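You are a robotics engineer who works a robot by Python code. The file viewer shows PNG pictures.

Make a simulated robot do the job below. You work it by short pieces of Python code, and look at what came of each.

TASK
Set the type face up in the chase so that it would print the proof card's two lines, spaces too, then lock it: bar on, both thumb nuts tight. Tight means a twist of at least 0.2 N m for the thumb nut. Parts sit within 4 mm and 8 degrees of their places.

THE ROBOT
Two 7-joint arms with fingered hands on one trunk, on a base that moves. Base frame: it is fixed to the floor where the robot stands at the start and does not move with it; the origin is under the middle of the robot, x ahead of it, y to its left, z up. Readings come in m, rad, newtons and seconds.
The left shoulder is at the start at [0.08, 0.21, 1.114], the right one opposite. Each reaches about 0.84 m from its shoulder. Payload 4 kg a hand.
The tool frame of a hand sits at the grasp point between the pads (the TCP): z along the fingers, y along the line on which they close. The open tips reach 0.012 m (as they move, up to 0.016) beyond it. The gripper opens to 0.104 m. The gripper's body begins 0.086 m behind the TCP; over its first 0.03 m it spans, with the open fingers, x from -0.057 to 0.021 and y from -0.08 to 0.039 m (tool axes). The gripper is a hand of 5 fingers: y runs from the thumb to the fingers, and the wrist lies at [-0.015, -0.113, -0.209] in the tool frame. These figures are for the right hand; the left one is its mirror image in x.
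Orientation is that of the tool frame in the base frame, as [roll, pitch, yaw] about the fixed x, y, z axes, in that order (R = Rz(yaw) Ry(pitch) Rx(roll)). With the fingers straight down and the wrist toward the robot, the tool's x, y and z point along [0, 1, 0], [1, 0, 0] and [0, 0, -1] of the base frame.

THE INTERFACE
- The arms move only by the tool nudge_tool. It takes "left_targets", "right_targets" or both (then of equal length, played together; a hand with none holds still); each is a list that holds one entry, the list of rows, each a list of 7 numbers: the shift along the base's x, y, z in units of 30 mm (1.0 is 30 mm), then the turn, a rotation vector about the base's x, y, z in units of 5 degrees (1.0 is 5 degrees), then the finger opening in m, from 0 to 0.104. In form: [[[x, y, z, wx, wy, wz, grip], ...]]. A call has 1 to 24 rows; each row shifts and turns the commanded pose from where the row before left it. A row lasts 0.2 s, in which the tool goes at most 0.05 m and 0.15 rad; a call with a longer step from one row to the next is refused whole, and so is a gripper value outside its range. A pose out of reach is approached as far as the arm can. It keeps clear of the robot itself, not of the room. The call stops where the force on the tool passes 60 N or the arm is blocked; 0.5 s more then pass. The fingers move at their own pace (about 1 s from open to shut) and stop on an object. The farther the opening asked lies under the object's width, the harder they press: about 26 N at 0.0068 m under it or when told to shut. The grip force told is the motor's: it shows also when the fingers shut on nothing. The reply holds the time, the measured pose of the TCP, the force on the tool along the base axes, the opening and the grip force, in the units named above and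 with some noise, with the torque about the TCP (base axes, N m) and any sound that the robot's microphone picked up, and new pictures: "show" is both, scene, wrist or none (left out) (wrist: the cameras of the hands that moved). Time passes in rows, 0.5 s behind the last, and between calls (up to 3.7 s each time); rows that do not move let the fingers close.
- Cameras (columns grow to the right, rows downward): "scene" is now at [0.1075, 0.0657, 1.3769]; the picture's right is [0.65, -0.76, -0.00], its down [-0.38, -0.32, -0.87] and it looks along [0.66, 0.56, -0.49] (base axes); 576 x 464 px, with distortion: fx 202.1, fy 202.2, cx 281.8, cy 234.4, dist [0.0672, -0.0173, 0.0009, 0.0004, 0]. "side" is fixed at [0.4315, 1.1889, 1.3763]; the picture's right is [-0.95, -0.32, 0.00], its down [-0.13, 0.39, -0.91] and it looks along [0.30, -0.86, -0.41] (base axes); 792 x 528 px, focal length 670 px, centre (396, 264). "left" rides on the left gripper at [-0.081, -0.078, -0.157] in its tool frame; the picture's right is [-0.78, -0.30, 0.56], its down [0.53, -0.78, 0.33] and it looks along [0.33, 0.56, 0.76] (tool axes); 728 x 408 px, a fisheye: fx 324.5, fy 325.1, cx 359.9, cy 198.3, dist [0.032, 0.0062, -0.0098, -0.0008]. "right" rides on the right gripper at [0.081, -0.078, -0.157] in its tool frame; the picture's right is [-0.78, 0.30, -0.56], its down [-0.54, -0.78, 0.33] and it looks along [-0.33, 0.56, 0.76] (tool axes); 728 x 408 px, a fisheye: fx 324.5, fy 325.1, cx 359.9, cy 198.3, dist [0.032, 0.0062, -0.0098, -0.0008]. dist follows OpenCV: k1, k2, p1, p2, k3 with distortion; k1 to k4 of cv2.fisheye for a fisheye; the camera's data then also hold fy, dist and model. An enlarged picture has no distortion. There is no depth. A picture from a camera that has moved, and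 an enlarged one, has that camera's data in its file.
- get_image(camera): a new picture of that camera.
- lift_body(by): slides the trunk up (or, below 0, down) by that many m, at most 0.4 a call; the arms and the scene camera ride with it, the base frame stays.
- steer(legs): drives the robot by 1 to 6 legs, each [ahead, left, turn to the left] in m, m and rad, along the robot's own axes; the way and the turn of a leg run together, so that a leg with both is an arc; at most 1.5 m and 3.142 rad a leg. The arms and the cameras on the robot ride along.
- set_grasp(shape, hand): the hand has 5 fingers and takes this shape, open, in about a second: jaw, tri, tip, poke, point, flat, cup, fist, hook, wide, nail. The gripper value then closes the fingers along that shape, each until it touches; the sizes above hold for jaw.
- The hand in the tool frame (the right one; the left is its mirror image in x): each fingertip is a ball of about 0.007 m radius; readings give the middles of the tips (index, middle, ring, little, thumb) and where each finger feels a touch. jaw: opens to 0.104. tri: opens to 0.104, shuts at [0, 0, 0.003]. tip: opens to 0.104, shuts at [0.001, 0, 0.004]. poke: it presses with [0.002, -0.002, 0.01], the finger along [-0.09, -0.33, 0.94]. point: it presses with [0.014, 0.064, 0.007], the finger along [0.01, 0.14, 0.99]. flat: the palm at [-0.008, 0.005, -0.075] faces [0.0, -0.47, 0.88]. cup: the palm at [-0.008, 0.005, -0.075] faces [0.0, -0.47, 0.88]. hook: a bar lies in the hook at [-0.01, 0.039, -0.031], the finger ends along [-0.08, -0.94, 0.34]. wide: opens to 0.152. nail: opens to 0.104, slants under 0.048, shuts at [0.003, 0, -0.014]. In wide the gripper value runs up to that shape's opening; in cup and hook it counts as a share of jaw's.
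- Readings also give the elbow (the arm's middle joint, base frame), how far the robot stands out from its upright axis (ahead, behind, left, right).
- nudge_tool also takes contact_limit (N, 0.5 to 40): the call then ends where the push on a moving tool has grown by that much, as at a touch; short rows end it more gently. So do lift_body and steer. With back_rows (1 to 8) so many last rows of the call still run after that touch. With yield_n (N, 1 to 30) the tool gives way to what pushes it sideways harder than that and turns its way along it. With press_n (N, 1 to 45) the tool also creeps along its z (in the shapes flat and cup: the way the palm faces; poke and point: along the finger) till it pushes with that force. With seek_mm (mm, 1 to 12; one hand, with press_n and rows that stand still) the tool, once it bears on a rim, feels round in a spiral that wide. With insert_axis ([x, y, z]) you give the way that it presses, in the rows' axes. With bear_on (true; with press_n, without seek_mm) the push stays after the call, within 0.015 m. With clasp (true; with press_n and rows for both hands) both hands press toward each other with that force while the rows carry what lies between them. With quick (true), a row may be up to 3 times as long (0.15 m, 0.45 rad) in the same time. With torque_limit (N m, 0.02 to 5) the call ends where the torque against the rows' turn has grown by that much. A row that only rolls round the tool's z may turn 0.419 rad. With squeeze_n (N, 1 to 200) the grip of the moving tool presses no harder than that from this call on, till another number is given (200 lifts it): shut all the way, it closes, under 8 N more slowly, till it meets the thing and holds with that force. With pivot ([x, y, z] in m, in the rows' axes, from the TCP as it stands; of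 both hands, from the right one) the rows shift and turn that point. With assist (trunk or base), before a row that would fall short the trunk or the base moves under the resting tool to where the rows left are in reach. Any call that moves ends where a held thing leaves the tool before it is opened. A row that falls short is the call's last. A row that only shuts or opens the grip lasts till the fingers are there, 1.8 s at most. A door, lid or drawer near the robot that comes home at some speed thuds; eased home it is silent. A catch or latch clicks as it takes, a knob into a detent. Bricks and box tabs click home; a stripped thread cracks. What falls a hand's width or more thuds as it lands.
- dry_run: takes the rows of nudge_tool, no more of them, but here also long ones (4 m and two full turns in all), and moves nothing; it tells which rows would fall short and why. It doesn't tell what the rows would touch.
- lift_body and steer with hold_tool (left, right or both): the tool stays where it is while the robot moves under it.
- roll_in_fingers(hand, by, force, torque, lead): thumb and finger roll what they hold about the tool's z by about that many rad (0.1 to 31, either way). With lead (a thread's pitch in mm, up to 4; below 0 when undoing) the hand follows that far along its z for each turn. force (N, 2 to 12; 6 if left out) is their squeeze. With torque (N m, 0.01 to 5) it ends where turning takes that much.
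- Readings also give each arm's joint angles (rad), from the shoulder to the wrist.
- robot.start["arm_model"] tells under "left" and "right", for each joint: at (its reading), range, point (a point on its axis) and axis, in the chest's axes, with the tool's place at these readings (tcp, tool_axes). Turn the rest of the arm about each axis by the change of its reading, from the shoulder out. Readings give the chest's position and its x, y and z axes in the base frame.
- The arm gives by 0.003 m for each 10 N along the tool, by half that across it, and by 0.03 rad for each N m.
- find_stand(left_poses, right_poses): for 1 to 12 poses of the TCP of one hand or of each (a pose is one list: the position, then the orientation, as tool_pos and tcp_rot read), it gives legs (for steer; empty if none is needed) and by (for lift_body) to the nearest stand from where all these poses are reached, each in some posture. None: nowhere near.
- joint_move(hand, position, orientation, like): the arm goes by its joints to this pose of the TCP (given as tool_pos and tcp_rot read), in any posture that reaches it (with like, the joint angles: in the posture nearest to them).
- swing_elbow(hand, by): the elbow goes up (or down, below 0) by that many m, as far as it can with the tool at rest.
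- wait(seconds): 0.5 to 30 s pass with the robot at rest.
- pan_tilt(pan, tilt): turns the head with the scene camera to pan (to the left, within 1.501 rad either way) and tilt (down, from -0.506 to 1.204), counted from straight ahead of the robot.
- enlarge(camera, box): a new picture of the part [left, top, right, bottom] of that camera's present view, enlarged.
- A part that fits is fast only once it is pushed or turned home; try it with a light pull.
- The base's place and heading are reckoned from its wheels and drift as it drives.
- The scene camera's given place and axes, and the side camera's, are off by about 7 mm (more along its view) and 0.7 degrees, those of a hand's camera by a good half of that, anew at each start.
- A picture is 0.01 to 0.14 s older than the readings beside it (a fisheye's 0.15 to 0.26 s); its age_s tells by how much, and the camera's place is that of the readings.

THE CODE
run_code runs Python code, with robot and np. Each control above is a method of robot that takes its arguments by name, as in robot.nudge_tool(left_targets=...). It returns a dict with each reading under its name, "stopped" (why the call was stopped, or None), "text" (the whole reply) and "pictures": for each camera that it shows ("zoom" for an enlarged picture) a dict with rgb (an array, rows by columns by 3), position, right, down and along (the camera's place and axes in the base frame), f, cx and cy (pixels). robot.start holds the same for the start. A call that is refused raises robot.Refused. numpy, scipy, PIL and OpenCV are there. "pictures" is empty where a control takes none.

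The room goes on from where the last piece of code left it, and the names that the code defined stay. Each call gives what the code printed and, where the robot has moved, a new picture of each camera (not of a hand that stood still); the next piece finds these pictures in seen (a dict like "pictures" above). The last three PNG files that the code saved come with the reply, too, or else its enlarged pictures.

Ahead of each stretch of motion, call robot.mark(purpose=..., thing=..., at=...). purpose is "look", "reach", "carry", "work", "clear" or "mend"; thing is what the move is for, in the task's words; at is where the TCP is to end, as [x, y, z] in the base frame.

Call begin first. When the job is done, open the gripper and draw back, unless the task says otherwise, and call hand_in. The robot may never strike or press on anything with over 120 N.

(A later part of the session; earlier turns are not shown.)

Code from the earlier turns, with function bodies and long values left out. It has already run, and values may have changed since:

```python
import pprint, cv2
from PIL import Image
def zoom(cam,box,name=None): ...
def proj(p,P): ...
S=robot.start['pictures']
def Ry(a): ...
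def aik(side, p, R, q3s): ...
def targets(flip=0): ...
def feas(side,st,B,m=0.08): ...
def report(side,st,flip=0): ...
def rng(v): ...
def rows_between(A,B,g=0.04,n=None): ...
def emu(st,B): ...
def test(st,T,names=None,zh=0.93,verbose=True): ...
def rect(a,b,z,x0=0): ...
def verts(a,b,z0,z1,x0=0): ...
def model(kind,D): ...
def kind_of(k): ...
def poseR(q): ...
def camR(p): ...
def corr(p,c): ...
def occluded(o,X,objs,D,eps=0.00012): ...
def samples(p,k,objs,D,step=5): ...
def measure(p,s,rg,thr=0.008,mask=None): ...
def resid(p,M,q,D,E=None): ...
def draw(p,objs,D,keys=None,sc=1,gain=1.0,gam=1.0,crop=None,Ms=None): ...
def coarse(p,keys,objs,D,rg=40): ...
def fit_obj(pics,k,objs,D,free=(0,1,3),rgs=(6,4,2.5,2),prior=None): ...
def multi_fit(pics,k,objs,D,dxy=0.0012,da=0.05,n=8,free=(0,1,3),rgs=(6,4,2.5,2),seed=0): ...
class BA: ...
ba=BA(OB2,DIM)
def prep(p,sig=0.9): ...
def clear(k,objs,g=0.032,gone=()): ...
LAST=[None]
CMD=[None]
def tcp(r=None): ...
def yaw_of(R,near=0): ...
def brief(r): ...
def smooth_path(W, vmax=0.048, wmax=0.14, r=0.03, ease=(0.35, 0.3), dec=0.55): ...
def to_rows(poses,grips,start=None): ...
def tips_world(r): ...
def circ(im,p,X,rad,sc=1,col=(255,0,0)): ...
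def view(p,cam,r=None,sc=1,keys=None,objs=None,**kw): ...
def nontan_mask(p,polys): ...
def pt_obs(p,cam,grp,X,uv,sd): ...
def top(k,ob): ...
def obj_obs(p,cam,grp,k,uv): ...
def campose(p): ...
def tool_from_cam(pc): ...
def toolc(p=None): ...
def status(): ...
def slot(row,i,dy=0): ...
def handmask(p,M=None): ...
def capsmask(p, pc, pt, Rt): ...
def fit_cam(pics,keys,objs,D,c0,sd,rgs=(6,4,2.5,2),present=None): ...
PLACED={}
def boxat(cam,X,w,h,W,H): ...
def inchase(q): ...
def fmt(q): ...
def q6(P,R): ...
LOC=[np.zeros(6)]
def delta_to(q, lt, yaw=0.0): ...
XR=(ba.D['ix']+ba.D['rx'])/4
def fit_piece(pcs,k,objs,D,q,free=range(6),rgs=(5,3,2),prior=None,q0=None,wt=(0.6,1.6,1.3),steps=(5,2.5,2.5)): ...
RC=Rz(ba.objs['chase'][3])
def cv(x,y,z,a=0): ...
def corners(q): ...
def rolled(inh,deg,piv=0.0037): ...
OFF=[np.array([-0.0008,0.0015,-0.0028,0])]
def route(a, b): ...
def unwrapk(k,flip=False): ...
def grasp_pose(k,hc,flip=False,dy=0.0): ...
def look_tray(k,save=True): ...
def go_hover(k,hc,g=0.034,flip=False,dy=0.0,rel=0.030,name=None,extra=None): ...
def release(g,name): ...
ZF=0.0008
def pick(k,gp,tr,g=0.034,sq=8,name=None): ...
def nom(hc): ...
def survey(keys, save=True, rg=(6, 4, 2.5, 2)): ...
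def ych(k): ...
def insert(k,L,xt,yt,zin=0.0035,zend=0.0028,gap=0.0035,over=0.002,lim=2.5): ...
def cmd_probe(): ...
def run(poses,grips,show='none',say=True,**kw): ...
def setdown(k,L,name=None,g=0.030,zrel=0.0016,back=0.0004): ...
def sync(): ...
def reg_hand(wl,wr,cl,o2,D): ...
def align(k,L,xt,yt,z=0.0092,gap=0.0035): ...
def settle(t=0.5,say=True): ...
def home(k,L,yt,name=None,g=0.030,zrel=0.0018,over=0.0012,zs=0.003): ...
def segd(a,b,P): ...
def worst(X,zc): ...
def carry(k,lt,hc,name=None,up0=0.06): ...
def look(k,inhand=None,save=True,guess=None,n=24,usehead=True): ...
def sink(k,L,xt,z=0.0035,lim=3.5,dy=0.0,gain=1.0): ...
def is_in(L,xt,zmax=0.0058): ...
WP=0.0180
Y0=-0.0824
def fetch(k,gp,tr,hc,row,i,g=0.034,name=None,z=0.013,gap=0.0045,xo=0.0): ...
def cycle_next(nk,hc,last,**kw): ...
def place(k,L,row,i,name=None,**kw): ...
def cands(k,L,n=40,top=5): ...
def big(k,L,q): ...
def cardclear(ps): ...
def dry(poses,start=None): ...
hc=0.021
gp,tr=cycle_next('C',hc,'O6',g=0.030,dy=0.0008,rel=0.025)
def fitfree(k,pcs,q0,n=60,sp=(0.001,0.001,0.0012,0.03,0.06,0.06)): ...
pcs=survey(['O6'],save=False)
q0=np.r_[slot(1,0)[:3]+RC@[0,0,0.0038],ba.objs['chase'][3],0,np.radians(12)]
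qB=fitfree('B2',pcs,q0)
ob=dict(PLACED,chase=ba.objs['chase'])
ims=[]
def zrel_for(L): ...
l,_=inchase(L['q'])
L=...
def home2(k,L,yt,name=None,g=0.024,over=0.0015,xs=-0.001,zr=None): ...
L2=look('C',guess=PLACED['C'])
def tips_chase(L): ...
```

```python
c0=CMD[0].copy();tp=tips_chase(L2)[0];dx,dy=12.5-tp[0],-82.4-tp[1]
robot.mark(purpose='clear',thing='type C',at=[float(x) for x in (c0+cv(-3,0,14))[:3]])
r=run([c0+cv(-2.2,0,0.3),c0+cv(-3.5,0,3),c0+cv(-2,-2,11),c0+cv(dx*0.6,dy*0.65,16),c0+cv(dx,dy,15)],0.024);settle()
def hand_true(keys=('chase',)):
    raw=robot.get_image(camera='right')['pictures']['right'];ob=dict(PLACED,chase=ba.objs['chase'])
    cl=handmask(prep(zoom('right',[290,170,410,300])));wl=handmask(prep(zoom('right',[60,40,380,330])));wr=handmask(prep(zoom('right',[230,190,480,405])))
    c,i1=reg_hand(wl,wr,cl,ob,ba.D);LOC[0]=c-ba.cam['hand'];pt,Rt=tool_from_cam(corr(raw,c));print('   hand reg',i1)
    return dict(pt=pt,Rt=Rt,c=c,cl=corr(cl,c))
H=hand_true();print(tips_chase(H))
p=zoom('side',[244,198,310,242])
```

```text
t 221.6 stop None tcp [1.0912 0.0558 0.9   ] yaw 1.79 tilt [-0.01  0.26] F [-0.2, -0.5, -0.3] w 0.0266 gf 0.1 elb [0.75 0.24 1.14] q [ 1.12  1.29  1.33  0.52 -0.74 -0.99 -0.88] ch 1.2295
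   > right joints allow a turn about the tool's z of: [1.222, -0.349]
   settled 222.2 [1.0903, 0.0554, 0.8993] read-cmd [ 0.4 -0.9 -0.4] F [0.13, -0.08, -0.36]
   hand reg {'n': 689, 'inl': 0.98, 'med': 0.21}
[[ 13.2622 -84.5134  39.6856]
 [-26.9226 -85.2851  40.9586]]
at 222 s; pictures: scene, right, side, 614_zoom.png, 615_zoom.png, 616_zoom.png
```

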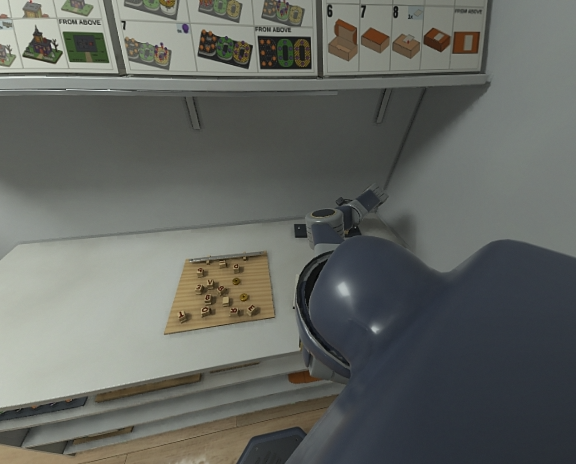

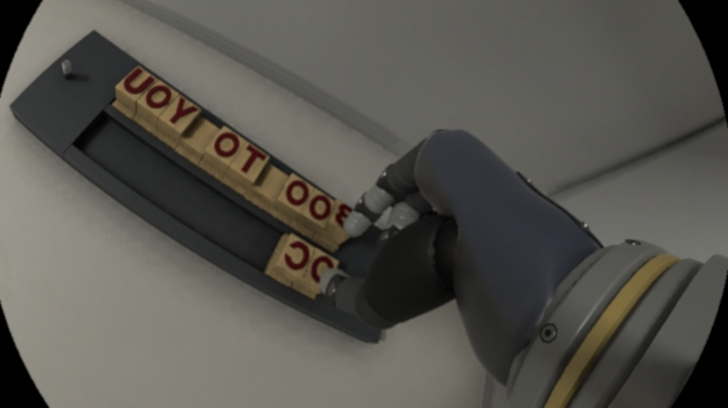

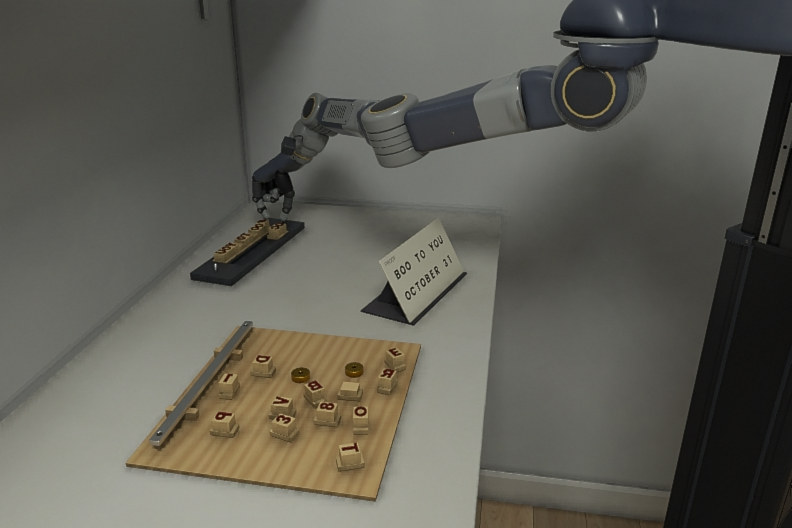

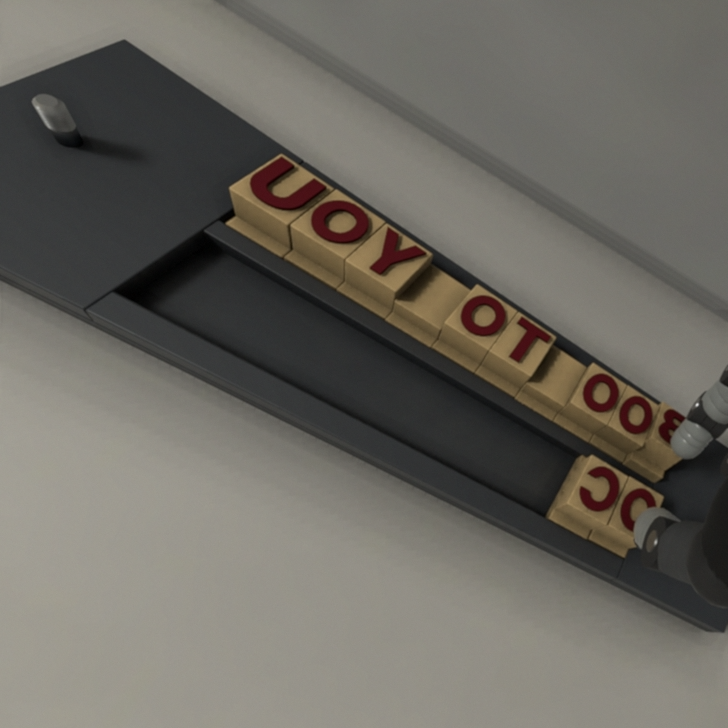

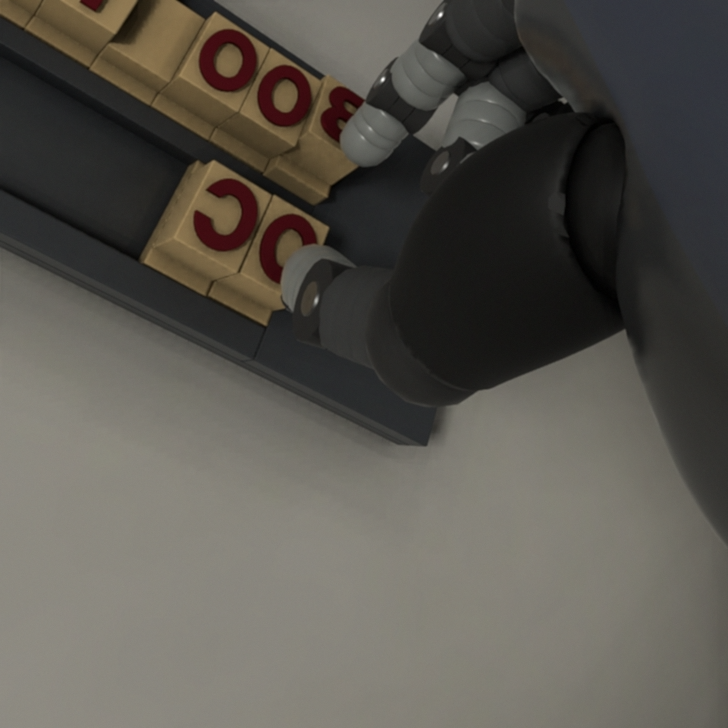

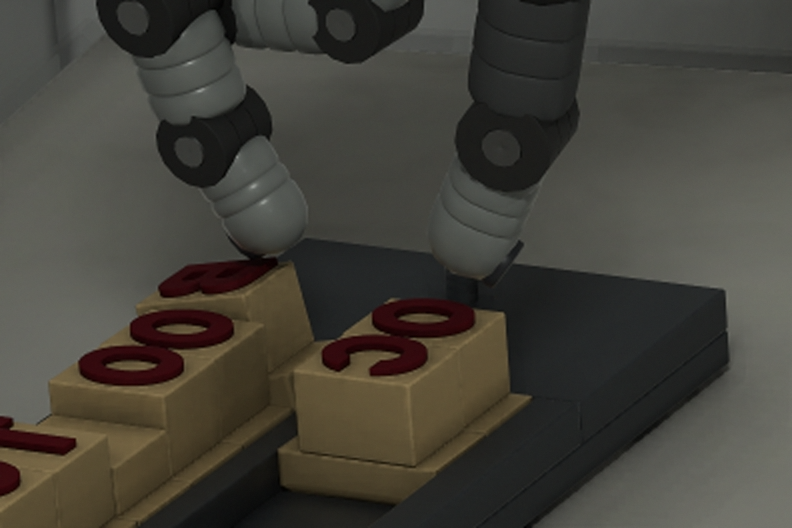

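```python
c0=CMD[0].copy()
robot.mark(purpose='mend',thing='tilted type B in the chase',at=[float(x) for x in (c0+cv(-4,1.5,-10))[:3]])
ps=[c0+cv(x,1.5*min(1,-z/3),z) for x,z in[(-1,-2),(-1.5,-4),(-2.5,-6),(-3.5,-7.5),(-4,-9),(-4,-10)]]
r=run(ps,0.024,contact_limit=6)
if r['stopped']: print(sync())
settle();print(LAST[0].get('right_touch'));p=zoom('side',[244,198,310,242]);Image.fromarray(np.clip((p['rgb']/255.)**0.75*330,0,255).astype(np.uint8)).save('a.png')
```

```text
t 223.6 stop None tcp [1.0872 0.0574 0.8951] yaw 1.73 tilt [ 0.07 -0.26] F [0.7, 0.3, 4.4] w 0.0259 gf 0.1 elb [0.76 0.24 1.14] q [ 1.11  1.28  1.38  0.55 -0.75 -0.97 -0.92] ch 1.2286
   > right_touch: [[0.0035, 0.0209, 0.012], -, -, -, -]
   > right joints allow a turn about the tool's z of: [1.222, -0.349]
   settled 224.1 [1.0872, 0.0573, 0.8951] read-cmd [ 1.3 -0.4  5.4] F [0.74, 0.61, 5.24]
[[0.0033, 0.0215, 0.012], None, None, None, None]
at 224 s; pictures: scene, right, side, a.png
```

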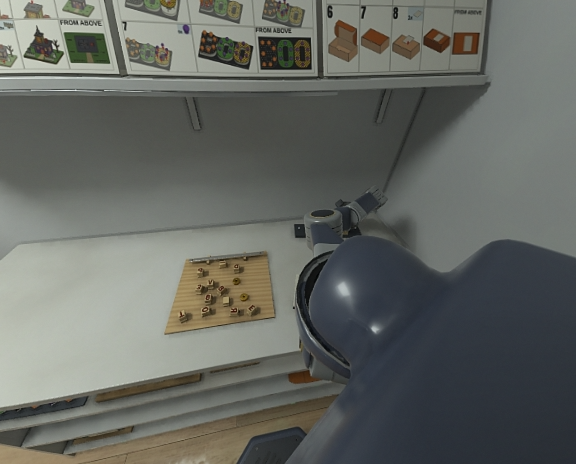

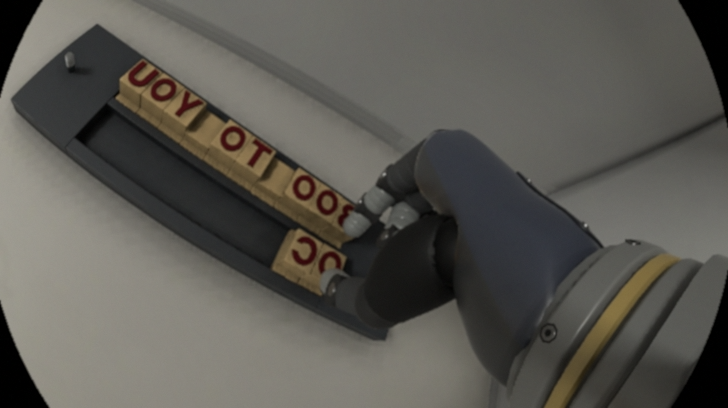

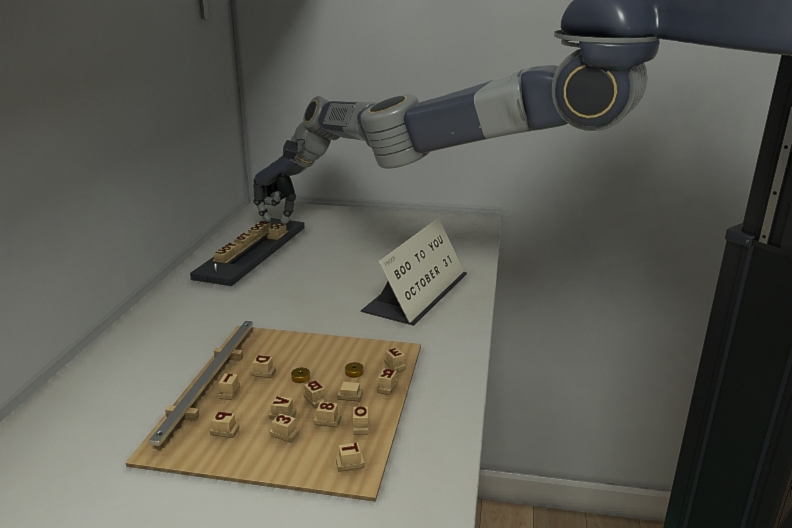

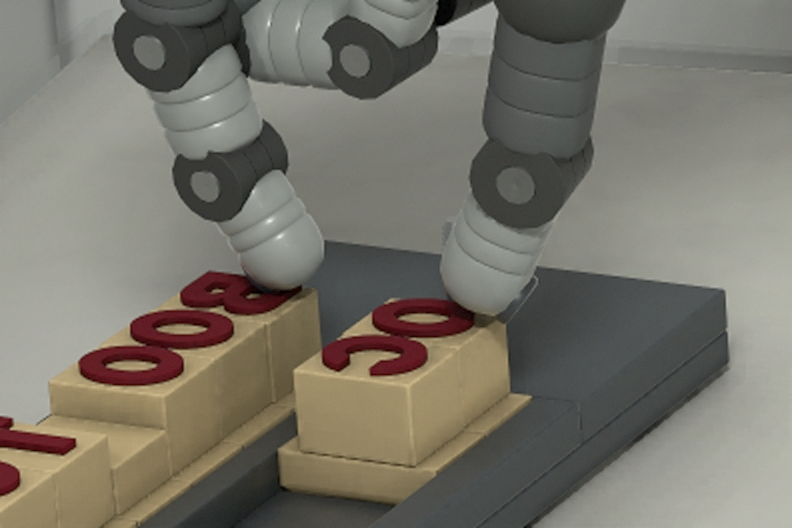

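```python
PLACED['B2']=np.r_[slot(1,0)[:3]+[0,0,0.0006],ba.objs['chase'][3],0,0]
hc=0.0215;gp,tr=cycle_next('T2',hc,'C',rel=0.024);survey(['B2','O6','C']);
```

```text
t 229.9 stop None tcp [0.6657 0.6468 0.8961] yaw -146.61 tilt [ 0.14 -0.22] F [0.0, -0.5, 0.5] w 0.0308 gf 0.0 elb [0.54 0.56 1.25] q [-0.32  1.6   2.35  0.72 -2.13 -1.74 -3.01] ch 1.2292
   > right joints allow a turn about the tool's z of: [1.92, 0.0]
   settled 230.4 [0.6658, 0.6467, 0.896] read-cmd [1.  1.7 0.4] F [-0.2, -0.25, 0.31]
tray look {'n': 781, 'inl': 0.76, 'med': 0.49} piece moved [-0.06  0.08] 0.1 201 242 true-cmd [0.17 1.19 2.28] 0.02
   to go [  1.3  -0.7 -15.1]
  placed C x -18.46 y -64.35 z 0.41  rot [-0.9  -0.65  0.71] [(54, 54)]
  placed B2 x 18.22 y -82.25 z 0.21  rot [ 0.27 -0.3  -0.03] [(16, 16)]
  placed O6 x -18.15 y -82.10 z 0.23  rot [ 0.5  -0.37  0.99] [(36, 36)]
  placed C x -18.52 y -64.37 z 0.28  rot [-0.9  -0.39  1.1 ] [(52, 52)]
at 230 s; pictures: scene, right, side, tray.png, survey.png
```

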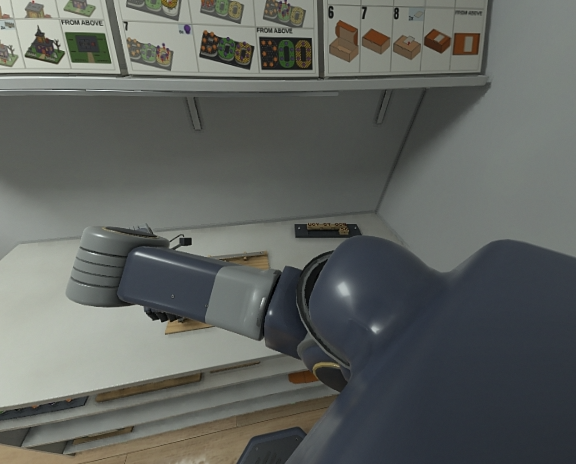

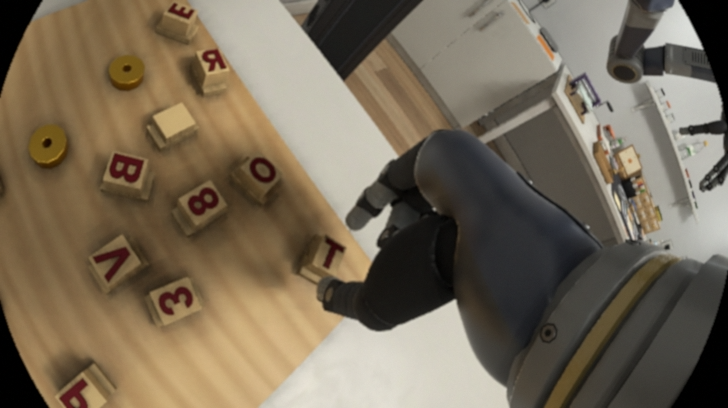

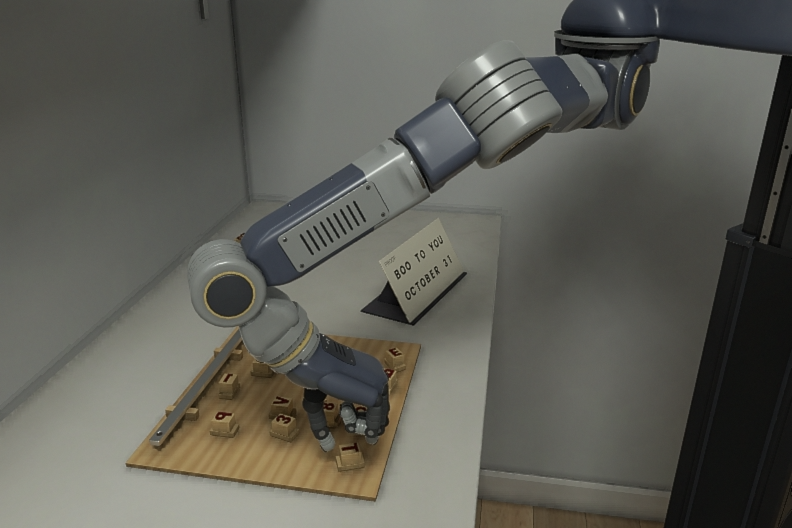

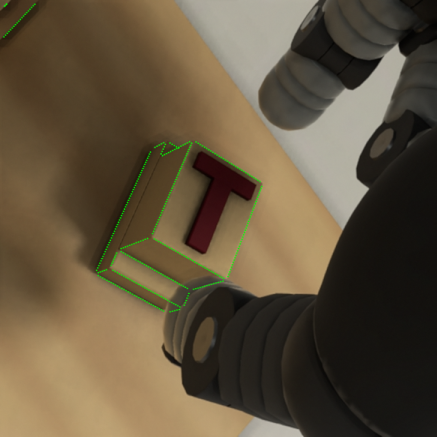

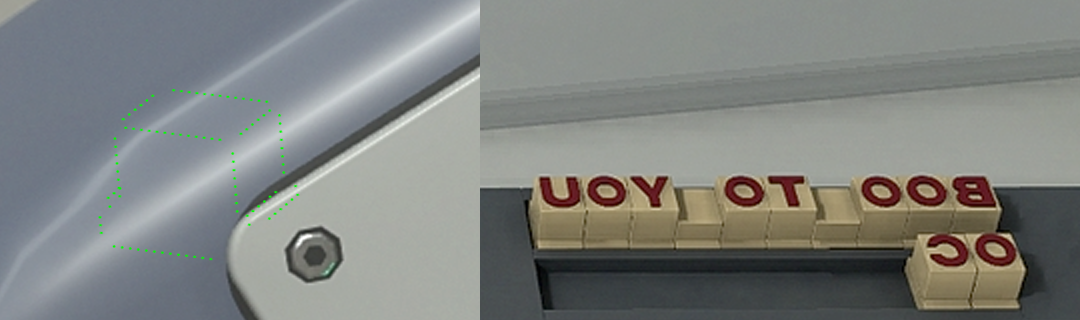

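```python
print(dry([CMD[0]+(gp-tr)*0.5,CMD[0]+gp-tr]))
def go_hover(k,hc,g=0.034,flip=False,dy=0.0,rel=0.024,name=None,back=True):
    gp=grasp_pose(k,hc,flip,dy);hov=gp+OFF[0];hov[2]=ba.objs[k][2]+0.041+OFF[0][2]
    c0=CMD[0].copy();pre=[c0+cv(-2.2,0,0.3),c0+cv(-3.5,0,3.5)] if back else [];c1=pre[-1] if back else c0;up=c1+[0,0,0.055,0]
    W=[c1,up,route(up,hov),hov+[0,0,0.05,0],hov];big=abs(hov[3]-c0[3])>2.0
    ps=np.array(pre+list(smooth_path(W,r=[0.03,0.1,0.035],wmax=0.2 if big else 0.14,ease=(0.25,0.3))));t=dry(ps)
    if not t.startswith('every'): raise RuntimeError(t)
    robot.mark(purpose='reach',thing=name or 'type '+k[0],at=[float(x) for x in gp[:3]])
    n0=len(pre)+1;gs=[rel]*n0+[g]*(len(ps)-n0)
    return run(ps,gs,**({'quick':True} if big else {})),gp
def place2(k,L,i,name=None,**kw):
    xt=-XR;l,_=inchase(L['q']);yt=Y0+i*WP
    if L['inl']<0.88 or L['info']['per'][0][1]<0.7*L['info']['per'][0][0] or l[1]<yt+0.001: print('CHECK');return L,False
    if abs(l[0]-xt)>0.002: L=sink(k,L,xt,z=0.0098)
    l,_=inchase(L['q']);L=sink(k,L,xt,z=zrel_for(L)-0.0003,dy=min(0,max(-0.002,yt+0.004-l[1])))
    if not is_in(L,xt,0.0062): print('NOT IN');return L,False
    r=home2(k,L,yt,name,**kw);t=r.get('right_touch')
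    if t and (t[4] is not None or t[0] is not None and t[0][1]<0.018): print('STILL TOUCHING');return L,False
    return L,True
assert dry([CMD[0]+(gp-tr)*0.5,CMD[0]+gp-tr]).startswith('every')
L=fetch('T2',gp,tr,hc,-1,2,gap=0.0045,z=0.013)
L,ok=place2('T2',L,2)
if ok: gp,tr=cycle_next('O5',hc,'T2')
```

```text
every row is in reach
t 232.7 stop None tcp [0.6672 0.6452 0.8815] yaw -146.61 tilt [ 0.14 -0.22] F [-1.1, 0.9, -0.5] w 0.0169 gf 7.6 elb [0.55 0.56 1.24] q [-0.31  1.56  2.34  0.7  -2.12 -1.73 -3.02] ch 1.2292
   > right_touch: [[0.0012, 0.0122, 0.0044], -, -, -, [0.0014, -0.0104, 0.0033]]
   > right joints allow a turn about the tool's z of: [2.269, 0.0]
t 238.6 stop None tcp [1.0795 0.0987 0.8959] yaw 1.96 tilt [-0.06 -0.04] F [0.9, -0.5, 0.0] w 0.0171 gf 8.1 elb [0.77 0.28 1.22] q [ 0.98  1.5   2.04  0.75 -1.26 -0.8  -1.1 ] ch 1.2297
   > right_touch: [[0.0004, 0.0117, 0.0045], -, -, -, [-0.0005, -0.0098, 0.0027]]
   > right joints allow a turn about the tool's z of: [1.396, -0.524]
   settled 239.1 [1.0795, 0.0986, 0.8959] read-cmd [1.5 1.8 0.1] F [-0.27, -0.35, 0.04]
T2 x -15.60 y -41.73 z 14.09  rot [-0.97  0.46  1.13] | per cam [(228, 174), (122, 107)] agree 4 / 24 cam 0.96 0.69 0.96
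   arrival error [2.72 0.17 1.09] in hand [-2.1  0.8 26.1] ok True
   settled 240.7 [1.0766, 0.098, 0.893] read-cmd [1.4 1.3 1.5] F [-0.03, 0.33, 0.08]
T2 x -18.89 y -43.57 z 9.57  rot [-0.5   0.66 -0.52] | per cam [(225, 181), (121, 108)] agree 15 / 24 cam 0.96 0.59 0.92
   asked [-2.72  0.   -4.29] got [-3.3  -1.84 -4.52]
   settled 242.1 [1.0775, 0.0966, 0.8873] read-cmd [ 1.7 -0.1  0.9] F [0.37, -0.23, -0.13]
T2 x -18.51 y -43.19 z 4.80  rot [ 0.82  1.47 -0.7 ] | per cam [(217, 138), (109, 104)] agree 17 / 24 cam 0.94 0.59 0.88
   asked [ 0.58  0.   -5.17] got [ 0.38  0.38 -4.78]
t 243.8 stop None tcp [1.0768 0.0924 0.8859] yaw 1.96 tilt [-0.06 -0.04] F [-0.4, 0.5, -1.1] w 0.0242 gf 0.0 elb [0.77 0.27 1.21] q [ 0.99  1.48  2.04  0.74 -1.24 -0.8  -1.12] ch 1.2297
   > right joints allow a turn about the tool's z of: [1.396, -0.524]
t 248.8 stop None tcp [0.6806 0.5794 0.8962] yaw -67.88 tilt [0.06 0.09] F [-0.4, -0.4, -0.1] w 0.0326 gf 0.0 elb [0.36 0.55 1.18] q [-0.9   1.4   1.81  1.28 -2.1  -1.44  1.86] ch 1.2343
   > right joints allow a turn about the tool's z of: [1.396, -1.222]
   settled 249.3 [0.6807, 0.5793, 0.8962] read-cmd [ 1.4  0.4 -0.4] F [-0.49, -0.06, 0.01]
tray look {'n': 1121, 'inl': 0.81, 'med': 0.42} piece moved [ 0.16 -0.28] -0.3 149 228 true-cmd [1.66 1.11 1.91] 0.05
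   to go [ -0.2  -0.6 -15.7]
  placed T2 x -18.29 y -46.37 z 2.83  rot [-1.12 -7.68  0.13] [(139, 111), (56, 55)]
at 249 s; pictures: scene, right, side, look.png, tray.png, survey.png
```

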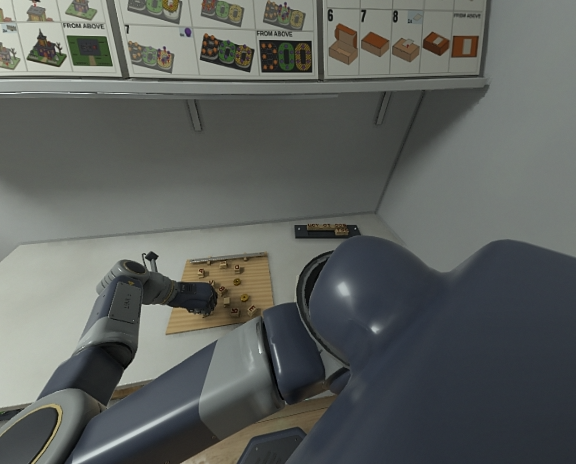

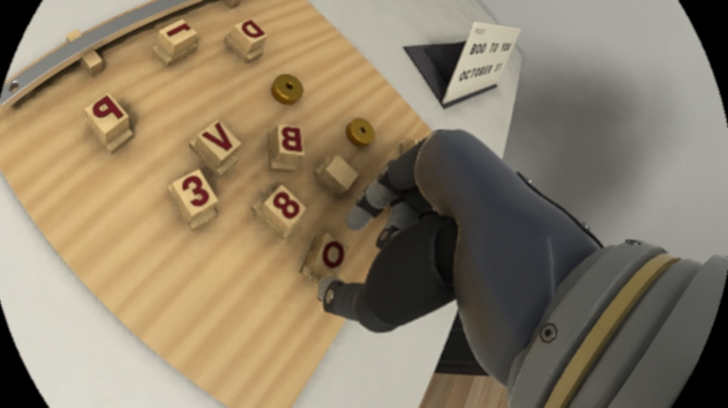

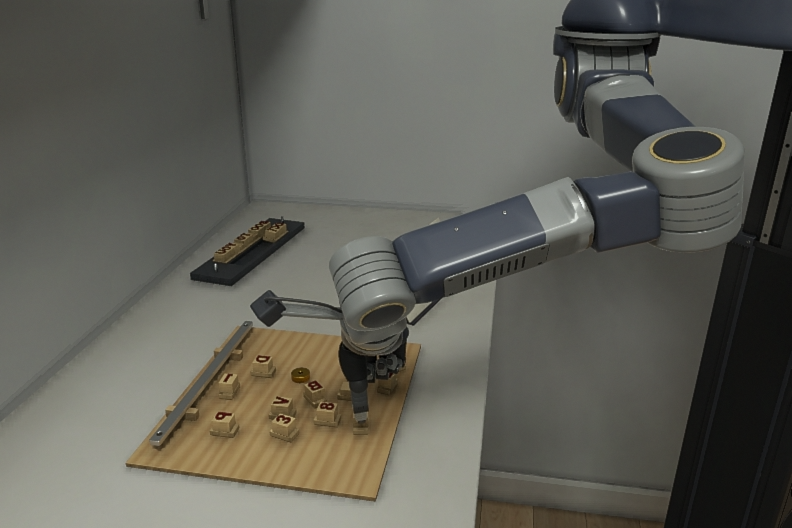

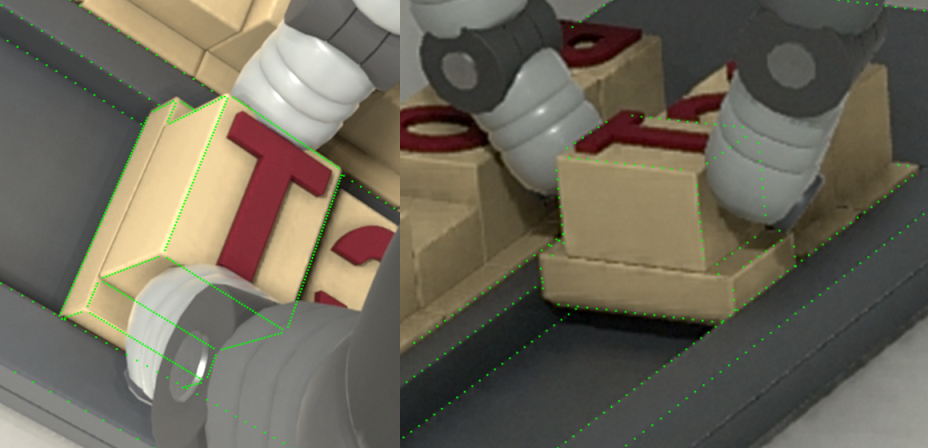

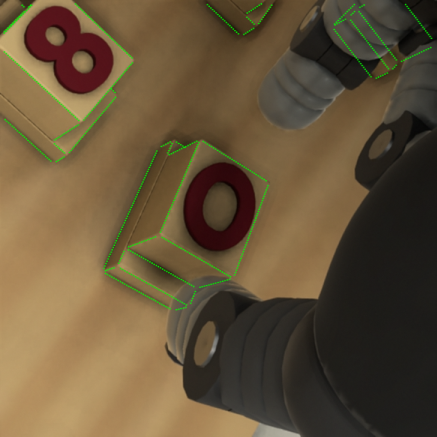

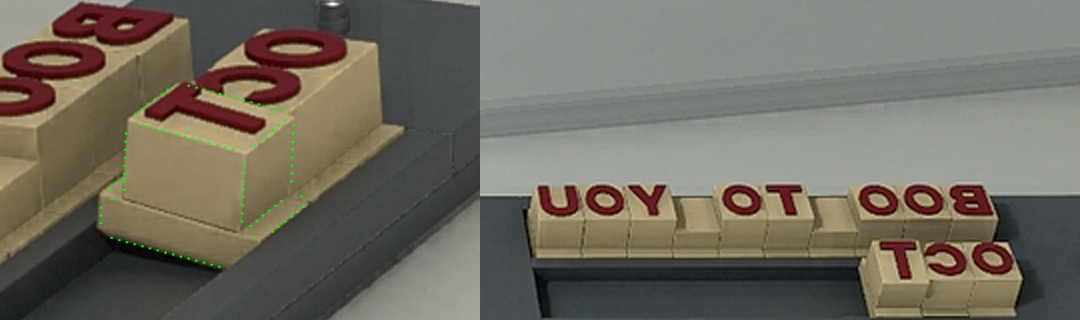

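```python
def pre_rows(c0):
    t=LAST[0].get('right_touch');t0_=t[0] if t else None
    if t0_ is None: return []
    if t0_[1]>0.019: return [c0+cv(-1.8,0,0.2),c0+cv(-2.2,0,3.5)]
    return [c0+cv(1.0,0,0.2),c0+cv(1.2,0,3.5)]
def go_hover(k,hc,g=0.034,flip=False,dy=0.0,rel=0.024,name=None,back=True):
    gp=grasp_pose(k,hc,flip,dy);hov=gp+OFF[0];hov[2]=ba.objs[k][2]+0.041+OFF[0][2]
    c0=CMD[0].copy();pre=pre_rows(c0) if back else [];c1=pre[-1] if pre else c0;up=c1+[0,0,0.06,0]
    W=[c1,up,route(up,hov),hov+[0,0,0.05,0],hov];big=abs(hov[3]-c0[3])>2.0
    ps=np.array(pre+list(smooth_path(W,r=[0.03,0.1,0.035],wmax=0.2 if big else 0.14,ease=(0.25,0.3))));t=dry(ps)
    if not t.startswith('every'): raise RuntimeError(t)
    robot.mark(purpose='reach',thing=name or 'type '+k[0],at=[float(x) for x in gp[:3]])
    n0=len(pre)+2;gs=[rel]*n0+[g]*(len(ps)-n0)
    return run(ps,gs,**({'quick':True} if big else {})),gp
L=fetch('O5',gp,tr,hc,-1,3,gap=0.005,z=0.013)
L,ok=place2('O5',L,3)
settle();print(ok,LAST[0].get('right_touch'));L2=look('O5',guess=PLACED['O5']);print(tips_chase(L2))
```

```text
t 251.7 stop None tcp [0.68   0.5798 0.8827] yaw -67.88 tilt [0.06 0.09] F [-0.5, -0.1, 0.4] w 0.015 gf 8.0 elb [0.37 0.54 1.18] q [-0.9   1.36  1.82  1.26 -2.08 -1.43  1.88] ch 1.2343
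   > right_touch: [[0.0014, 0.01, 0.0039], -, -, -, [-0.0002, -0.0117, 0.0037]]
   > right joints allow a turn about the tool's z of: [1.396, -1.222]
Traceback (most recent call last):
  File "code77", line 15, in <module>
    L=fetch('O5',gp,tr,hc,-1,3,gap=0.005,z=0.013)
  File "code55", line 4, in fetch
    assert not r['stopped'] and 0.015<r['right_gripper_width']<0.022
           ^^^^^^^^^^^^^^^^^^^^^^^^^^^^^^^^^^^^^^^^^^^^^^^^^^^^^^^^^
AssertionError
at 252 s; pictures: scene, right, side
```

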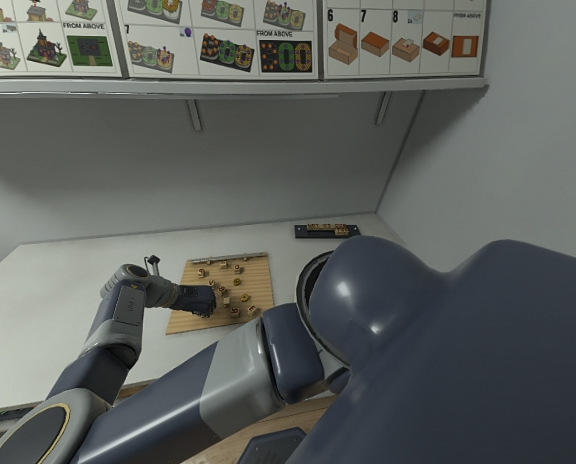

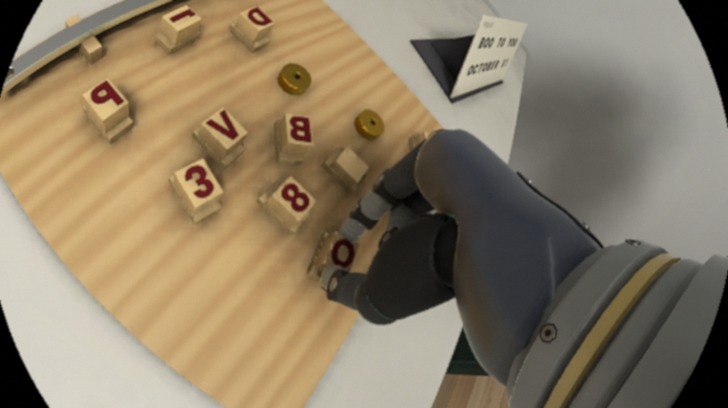

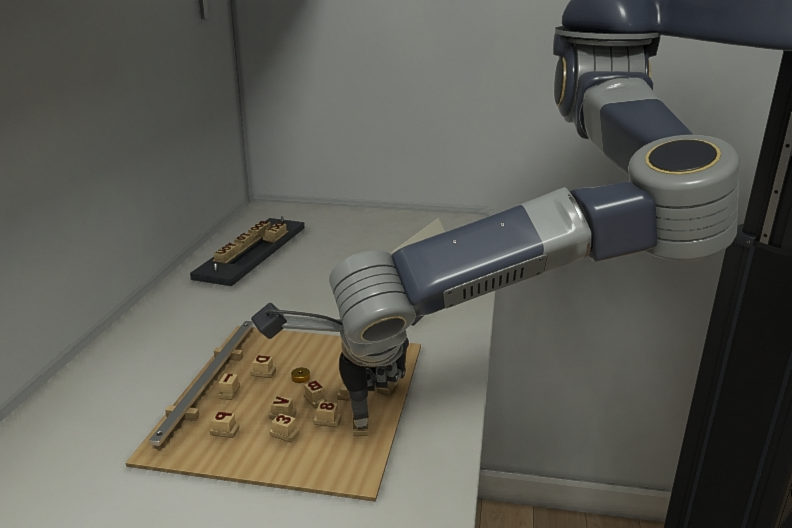

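```python
def held(r,lo=0.019,hi=0.026):
    t=r.get('right_touch');return bool(t) and t[0] is not None and t[4] is not None and lo<t[0][1]-t[4][1]<hi
def fetch(k,gp,tr,hc,row,i,g=0.034,name=None,z=0.013,gap=0.0045,xo=0.0,dopick=True):
    if dopick: r=pick(k,gp,tr,g=g,name=name);assert not r['stopped']
    assert held(LAST[0])
    lt=[row*XR+xo,Y0+i*WP+gap,z];carry(k,lt,hc,name);assert held(LAST[0]);L=look(k,nom(hc+0.0006));l,_=inchase(L['q'])
    print('   arrival error',np.round((l-lt)*1000,2),'in hand',np.round(L['inhand'][0]*1000,1),'ok',L['ok']);return L
L=fetch('O5',gp,tr,hc,-1,3,gap=0.005,z=0.013,dopick=False)
L,ok=place2('O5',L,3)
if ok: settle();print(ok,LAST[0].get('right_touch'));L2=look('O5',guess=PLACED['O5']);print(tips_chase(L2))
```

```text
t 256.6 stop None tcp [1.0785 0.1144 0.896 ] yaw 1.96 tilt [-0.24  0.26] F [0.1, -0.1, 0.7] w 0.0151 gf 8.8 elb [0.77 0.29 1.22] q [ 0.93  1.48  2.02  0.78 -1.23 -0.79 -1.09] ch 1.2357
   > right_touch: [[0.0008, 0.011, 0.0052], -, -, -, [0.0006, -0.0113, 0.0034]]
   > right joints allow a turn about the tool's z of: [1.396, -0.698]
   settled 257.1 [1.0786, 0.1144, 0.8961] read-cmd [ 1.2 -0.9  0.3] F [-0.43, 0.13, -0.46]
O5 x -17.40 y -25.10 z 10.71  rot [-0.23 -0.67 -0.14] | per cam [(258, 194), (125, 107)] agree 6 / 24 cam 0.94 0.7 0.86
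   arrival error [ 0.91 -1.7  -2.29] in hand [ 0.3 -0.2 27.7] ok True
   settled 258.7 [1.0785, 0.1148, 0.8903] read-cmd [ 2.  -0.5  1.9] F [0.85, 0.73, 0.27]
O5 x -18.63 y -23.75 z 5.09  rot [ 1.32  0.17 -0.29] | per cam [(223, 155), (104, 95)] agree 17 / 24 cam 0.93 0.58 0.87
   asked [-0.91 -0.   -7.41] got [-1.22  1.35 -5.63]
t 260.8 stop None tcp [1.0764 0.1099 0.8877] yaw 1.96 tilt [-0.24  0.26] F [0.0, 0.5, -0.5] w 0.027 gf 0.1 elb [0.76 0.29 1.21] q [ 0.95  1.47  2.01  0.76 -1.22 -0.79 -1.1 ] ch 1.2357
   > right joints allow a turn about the tool's z of: [1.396, -0.524]
   settled 261.3 [1.0765, 0.11, 0.8877] read-cmd [0.6 0.5 0.8] F [0.14, 0.56, 0.11]
True None
O5 x -18.76 y -27.07 z 1.51  rot [-0.64  0.65 -0.21] | per cam [(257, 207), (100, 78)] agree 15 / 24 cam 0.94 0.56 0.88
[[  0.6326 -28.4033  26.9784]
 [-38.4417 -28.8885  28.6144]]
at 261 s; pictures: scene, right, side, look.png
```

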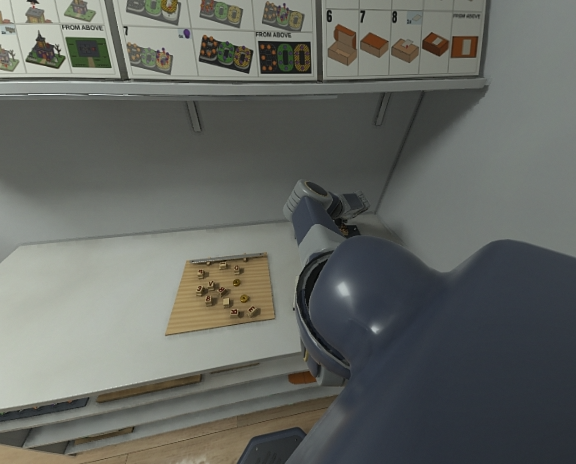

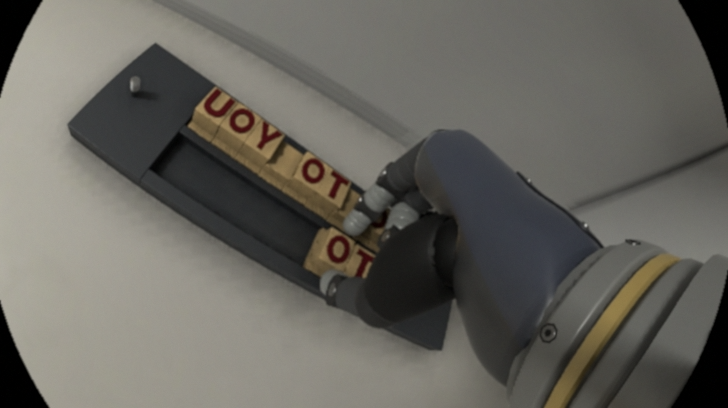

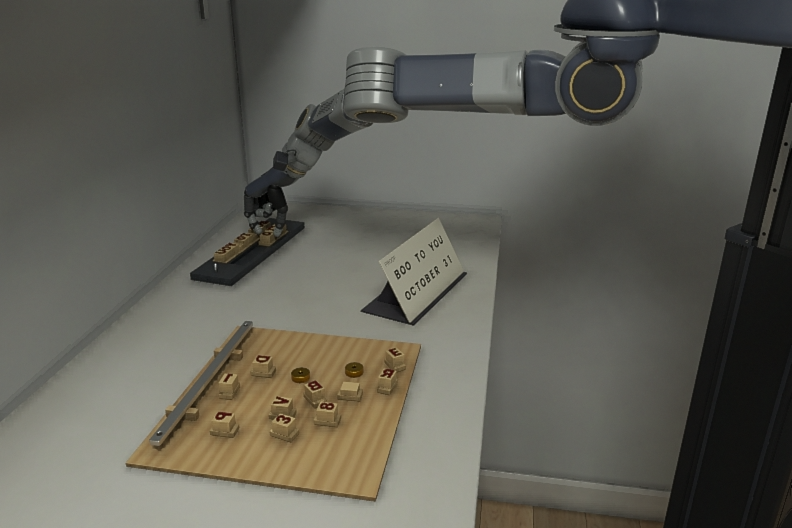

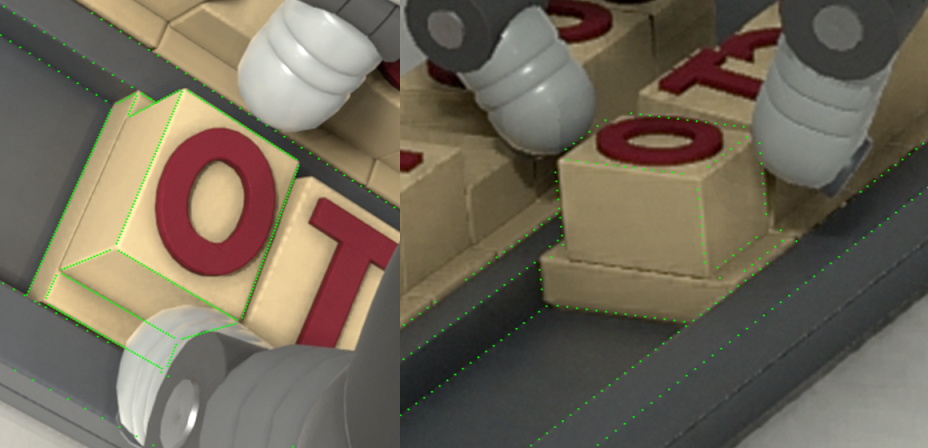

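```python
def press(k,tp,x,y,dxp,name,zup=39.0,zdn=28.5,g=0.024):
    c0=CMD[0].copy();dx,dy=x-tp[0],y-tp[1];h=zup-tp[2];pre=pre_rows(c0)
    robot.mark(purpose='mend',thing=name,at=[float(v) for v in (c0+cv(dx+dxp,dy,zdn-tp[2]))[:3]])
    ps=pre+[c0+cv(0,0,h*0.7),c0+cv(dx*0.3,dy*0.3,h+1),c0+cv(dx*0.8,dy*0.8,h+1),c0+cv(dx,dy,h-1.5)]
    ps+=[c0+cv(dx+dxp*t,dy,h-1.5+(zdn-zup+1.5)*t) for t in(0.3,0.55,0.8,1)]
    r=run(ps,g);settle();print(LAST[0].get('right_touch'))
    u,v=proj(corr(S['side'],ba.cam['side']),PLACED[k][:3]+[0,0,0.02])[0]
    p=zoom('side',[u-33,v-22,u+33,v+22]);Image.fromarray(np.clip((p['rgb']/255.)**0.75*330,0,255).astype(np.uint8)).save('a.png')
press('T2',tips_chase(L2)[0],-15.0,-46.4,2.5,'tilted type T in the chase')
```

```text
t 263.4 stop None tcp [1.0657 0.0912 0.8946] yaw 1.96 tilt [-0.16 -0.44] F [0.2, 0.4, 7.5] w 0.0236 gf 0.1 elb [0.77 0.29 1.22] q [ 0.96  1.49  2.    0.82 -1.17 -0.84 -1.18] ch 1.2287
   > right_touch: [[0.0032, 0.0203, 0.0122], -, -, -, -]
   > right joints allow a turn about the tool's z of: [1.571, -0.698]
   settled 263.9 [1.0658, 0.0914, 0.8943] read-cmd [2.5 0.3 5.8] F [0.06, 0.88, 7.06]
[[0.0027, 0.0181, 0.0127], None, None, None, None]
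at 264 s; pictures: scene, right, side, a.png
```

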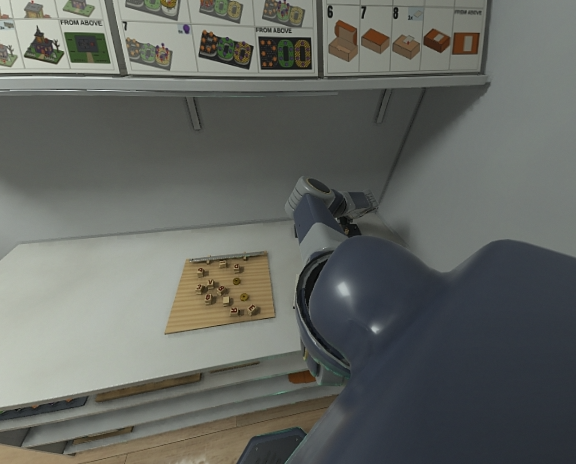

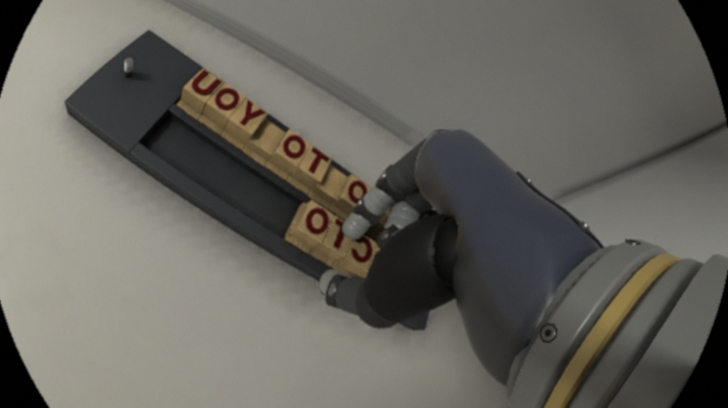

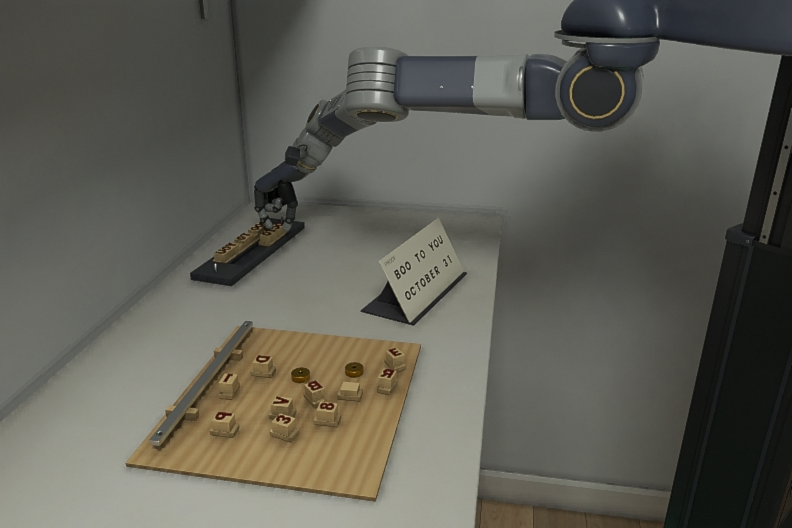

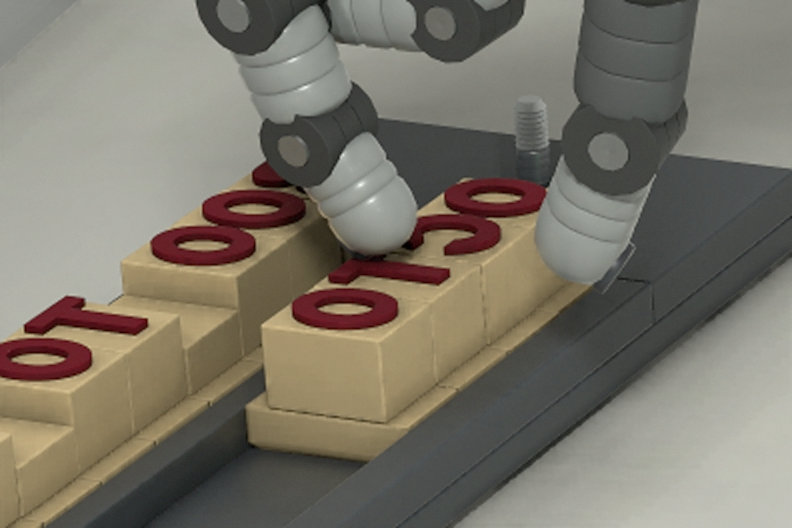

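```python
PLACED['T2']=np.r_[slot(-1,2)[:3]+RC@[0,0.0003,0.0006],ba.objs['chase'][3],0,0]
hc=0.0212;gp,tr=cycle_next('B1',hc,'O5',g=0.032,back=False)
L=fetch('B1',gp,tr,hc,-1,4,g=0.032,gap=0.005,z=0.0135)
L,ok=place2('B1',L,4)
if ok: settle();print(ok,LAST[0].get('right_touch'));L2=look('B1',guess=PLACED['B1']);print(tips_chase(L2))
```

```text
t 268.4 stop None tcp [0.7575 0.5512 0.8966] yaw -35.23 tilt [0.13 0.09] F [-0.2, -0.3, -1.1] w 0.0305 gf 0.1 elb [0.37 0.55 1.19] q [-0.88  1.42  1.87  1.54 -2.04 -0.92  1.16] ch 1.2307
   > right joints allow a turn about the tool's z of: [2.094, -0.524]
   settled 268.9 [0.7576, 0.5512, 0.8965] read-cmd [ 1.8  1.6 -0.1] F [0.27, -0.18, -0.14]
tray look {'n': 1250, 'inl': 0.83, 'med': 0.34} piece moved [0.03 0.03] 0.2 172 225 true-cmd [1.51 1.82 2.14] 0.07
   to go [ -0.   -1.3 -16.2]
  placed O5 x -18.42 y -28.54 z 0.62  rot [-1.85 -1.2  -0.08] [(139, 129), (54, 53)]
t 271.2 stop None tcp [0.757  0.5485 0.8807] yaw -35.23 tilt [0.13 0.09] F [0.0, -0.2, -0.1] w 0.0171 gf 7.9 elb [0.38 0.55 1.19] q [-0.87  1.4   1.9   1.52 -2.03 -0.89  1.18] ch 1.2281
   > right_touch: [[0.0012, 0.0102, 0.0041], -, -, -, [-0.0006, -0.0118, 0.0035]]
   > right joints allow a turn about the tool's z of: [2.094, -0.524]
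t 275.7 stop None tcp [1.0804 0.1339 0.8965] yaw 1.73 tilt [0.11 0.21] F [0.6, 0.4, 0.3] w 0.0162 gf 7.5 elb [0.77 0.31 1.22] q [ 0.88  1.51  2.03  0.82 -1.24 -0.79 -1.08] ch 1.2329
   > right_touch: [[0.001, 0.0098, 0.0048], -, -, -, [0.0004, -0.0119, 0.0027]]
   > right joints allow a turn about the tool's z of: [1.396, -0.698]
   settled 276.2 [1.0802, 0.1337, 0.8962] read-cmd [3.3 0.4 0.2] F [0.07, -0.14, 0.03]
B1 x -16.85 y -5.96 z 14.66  rot [-0.3   1.72  1.13] | per cam [(244, 203), (123, 109)] agree 3 / 8 cam 0.97 0.55 0.84
   arrival error [ 1.46 -0.56  1.16] in hand [ 0.6 -1.8 25.4] ok True
   settled 277.9 [1.0771, 0.1338, 0.8886] read-cmd [1.7 1.  2.5] F [1.25, -0.6, 3.56]
B1 x -19.74 y -5.45 z 7.15  rot [-0.44  3.81  1.38] | per cam [(251, 181), (113, 92)] agree 14 / 24 cam 0.93 0.54 0.84
   asked [-1.46 -0.44 -9.96] got [-2.89  0.51 -7.51]
NOT IN
at 278 s; pictures: scene, right, side, tray.png, survey.png, look.png
```

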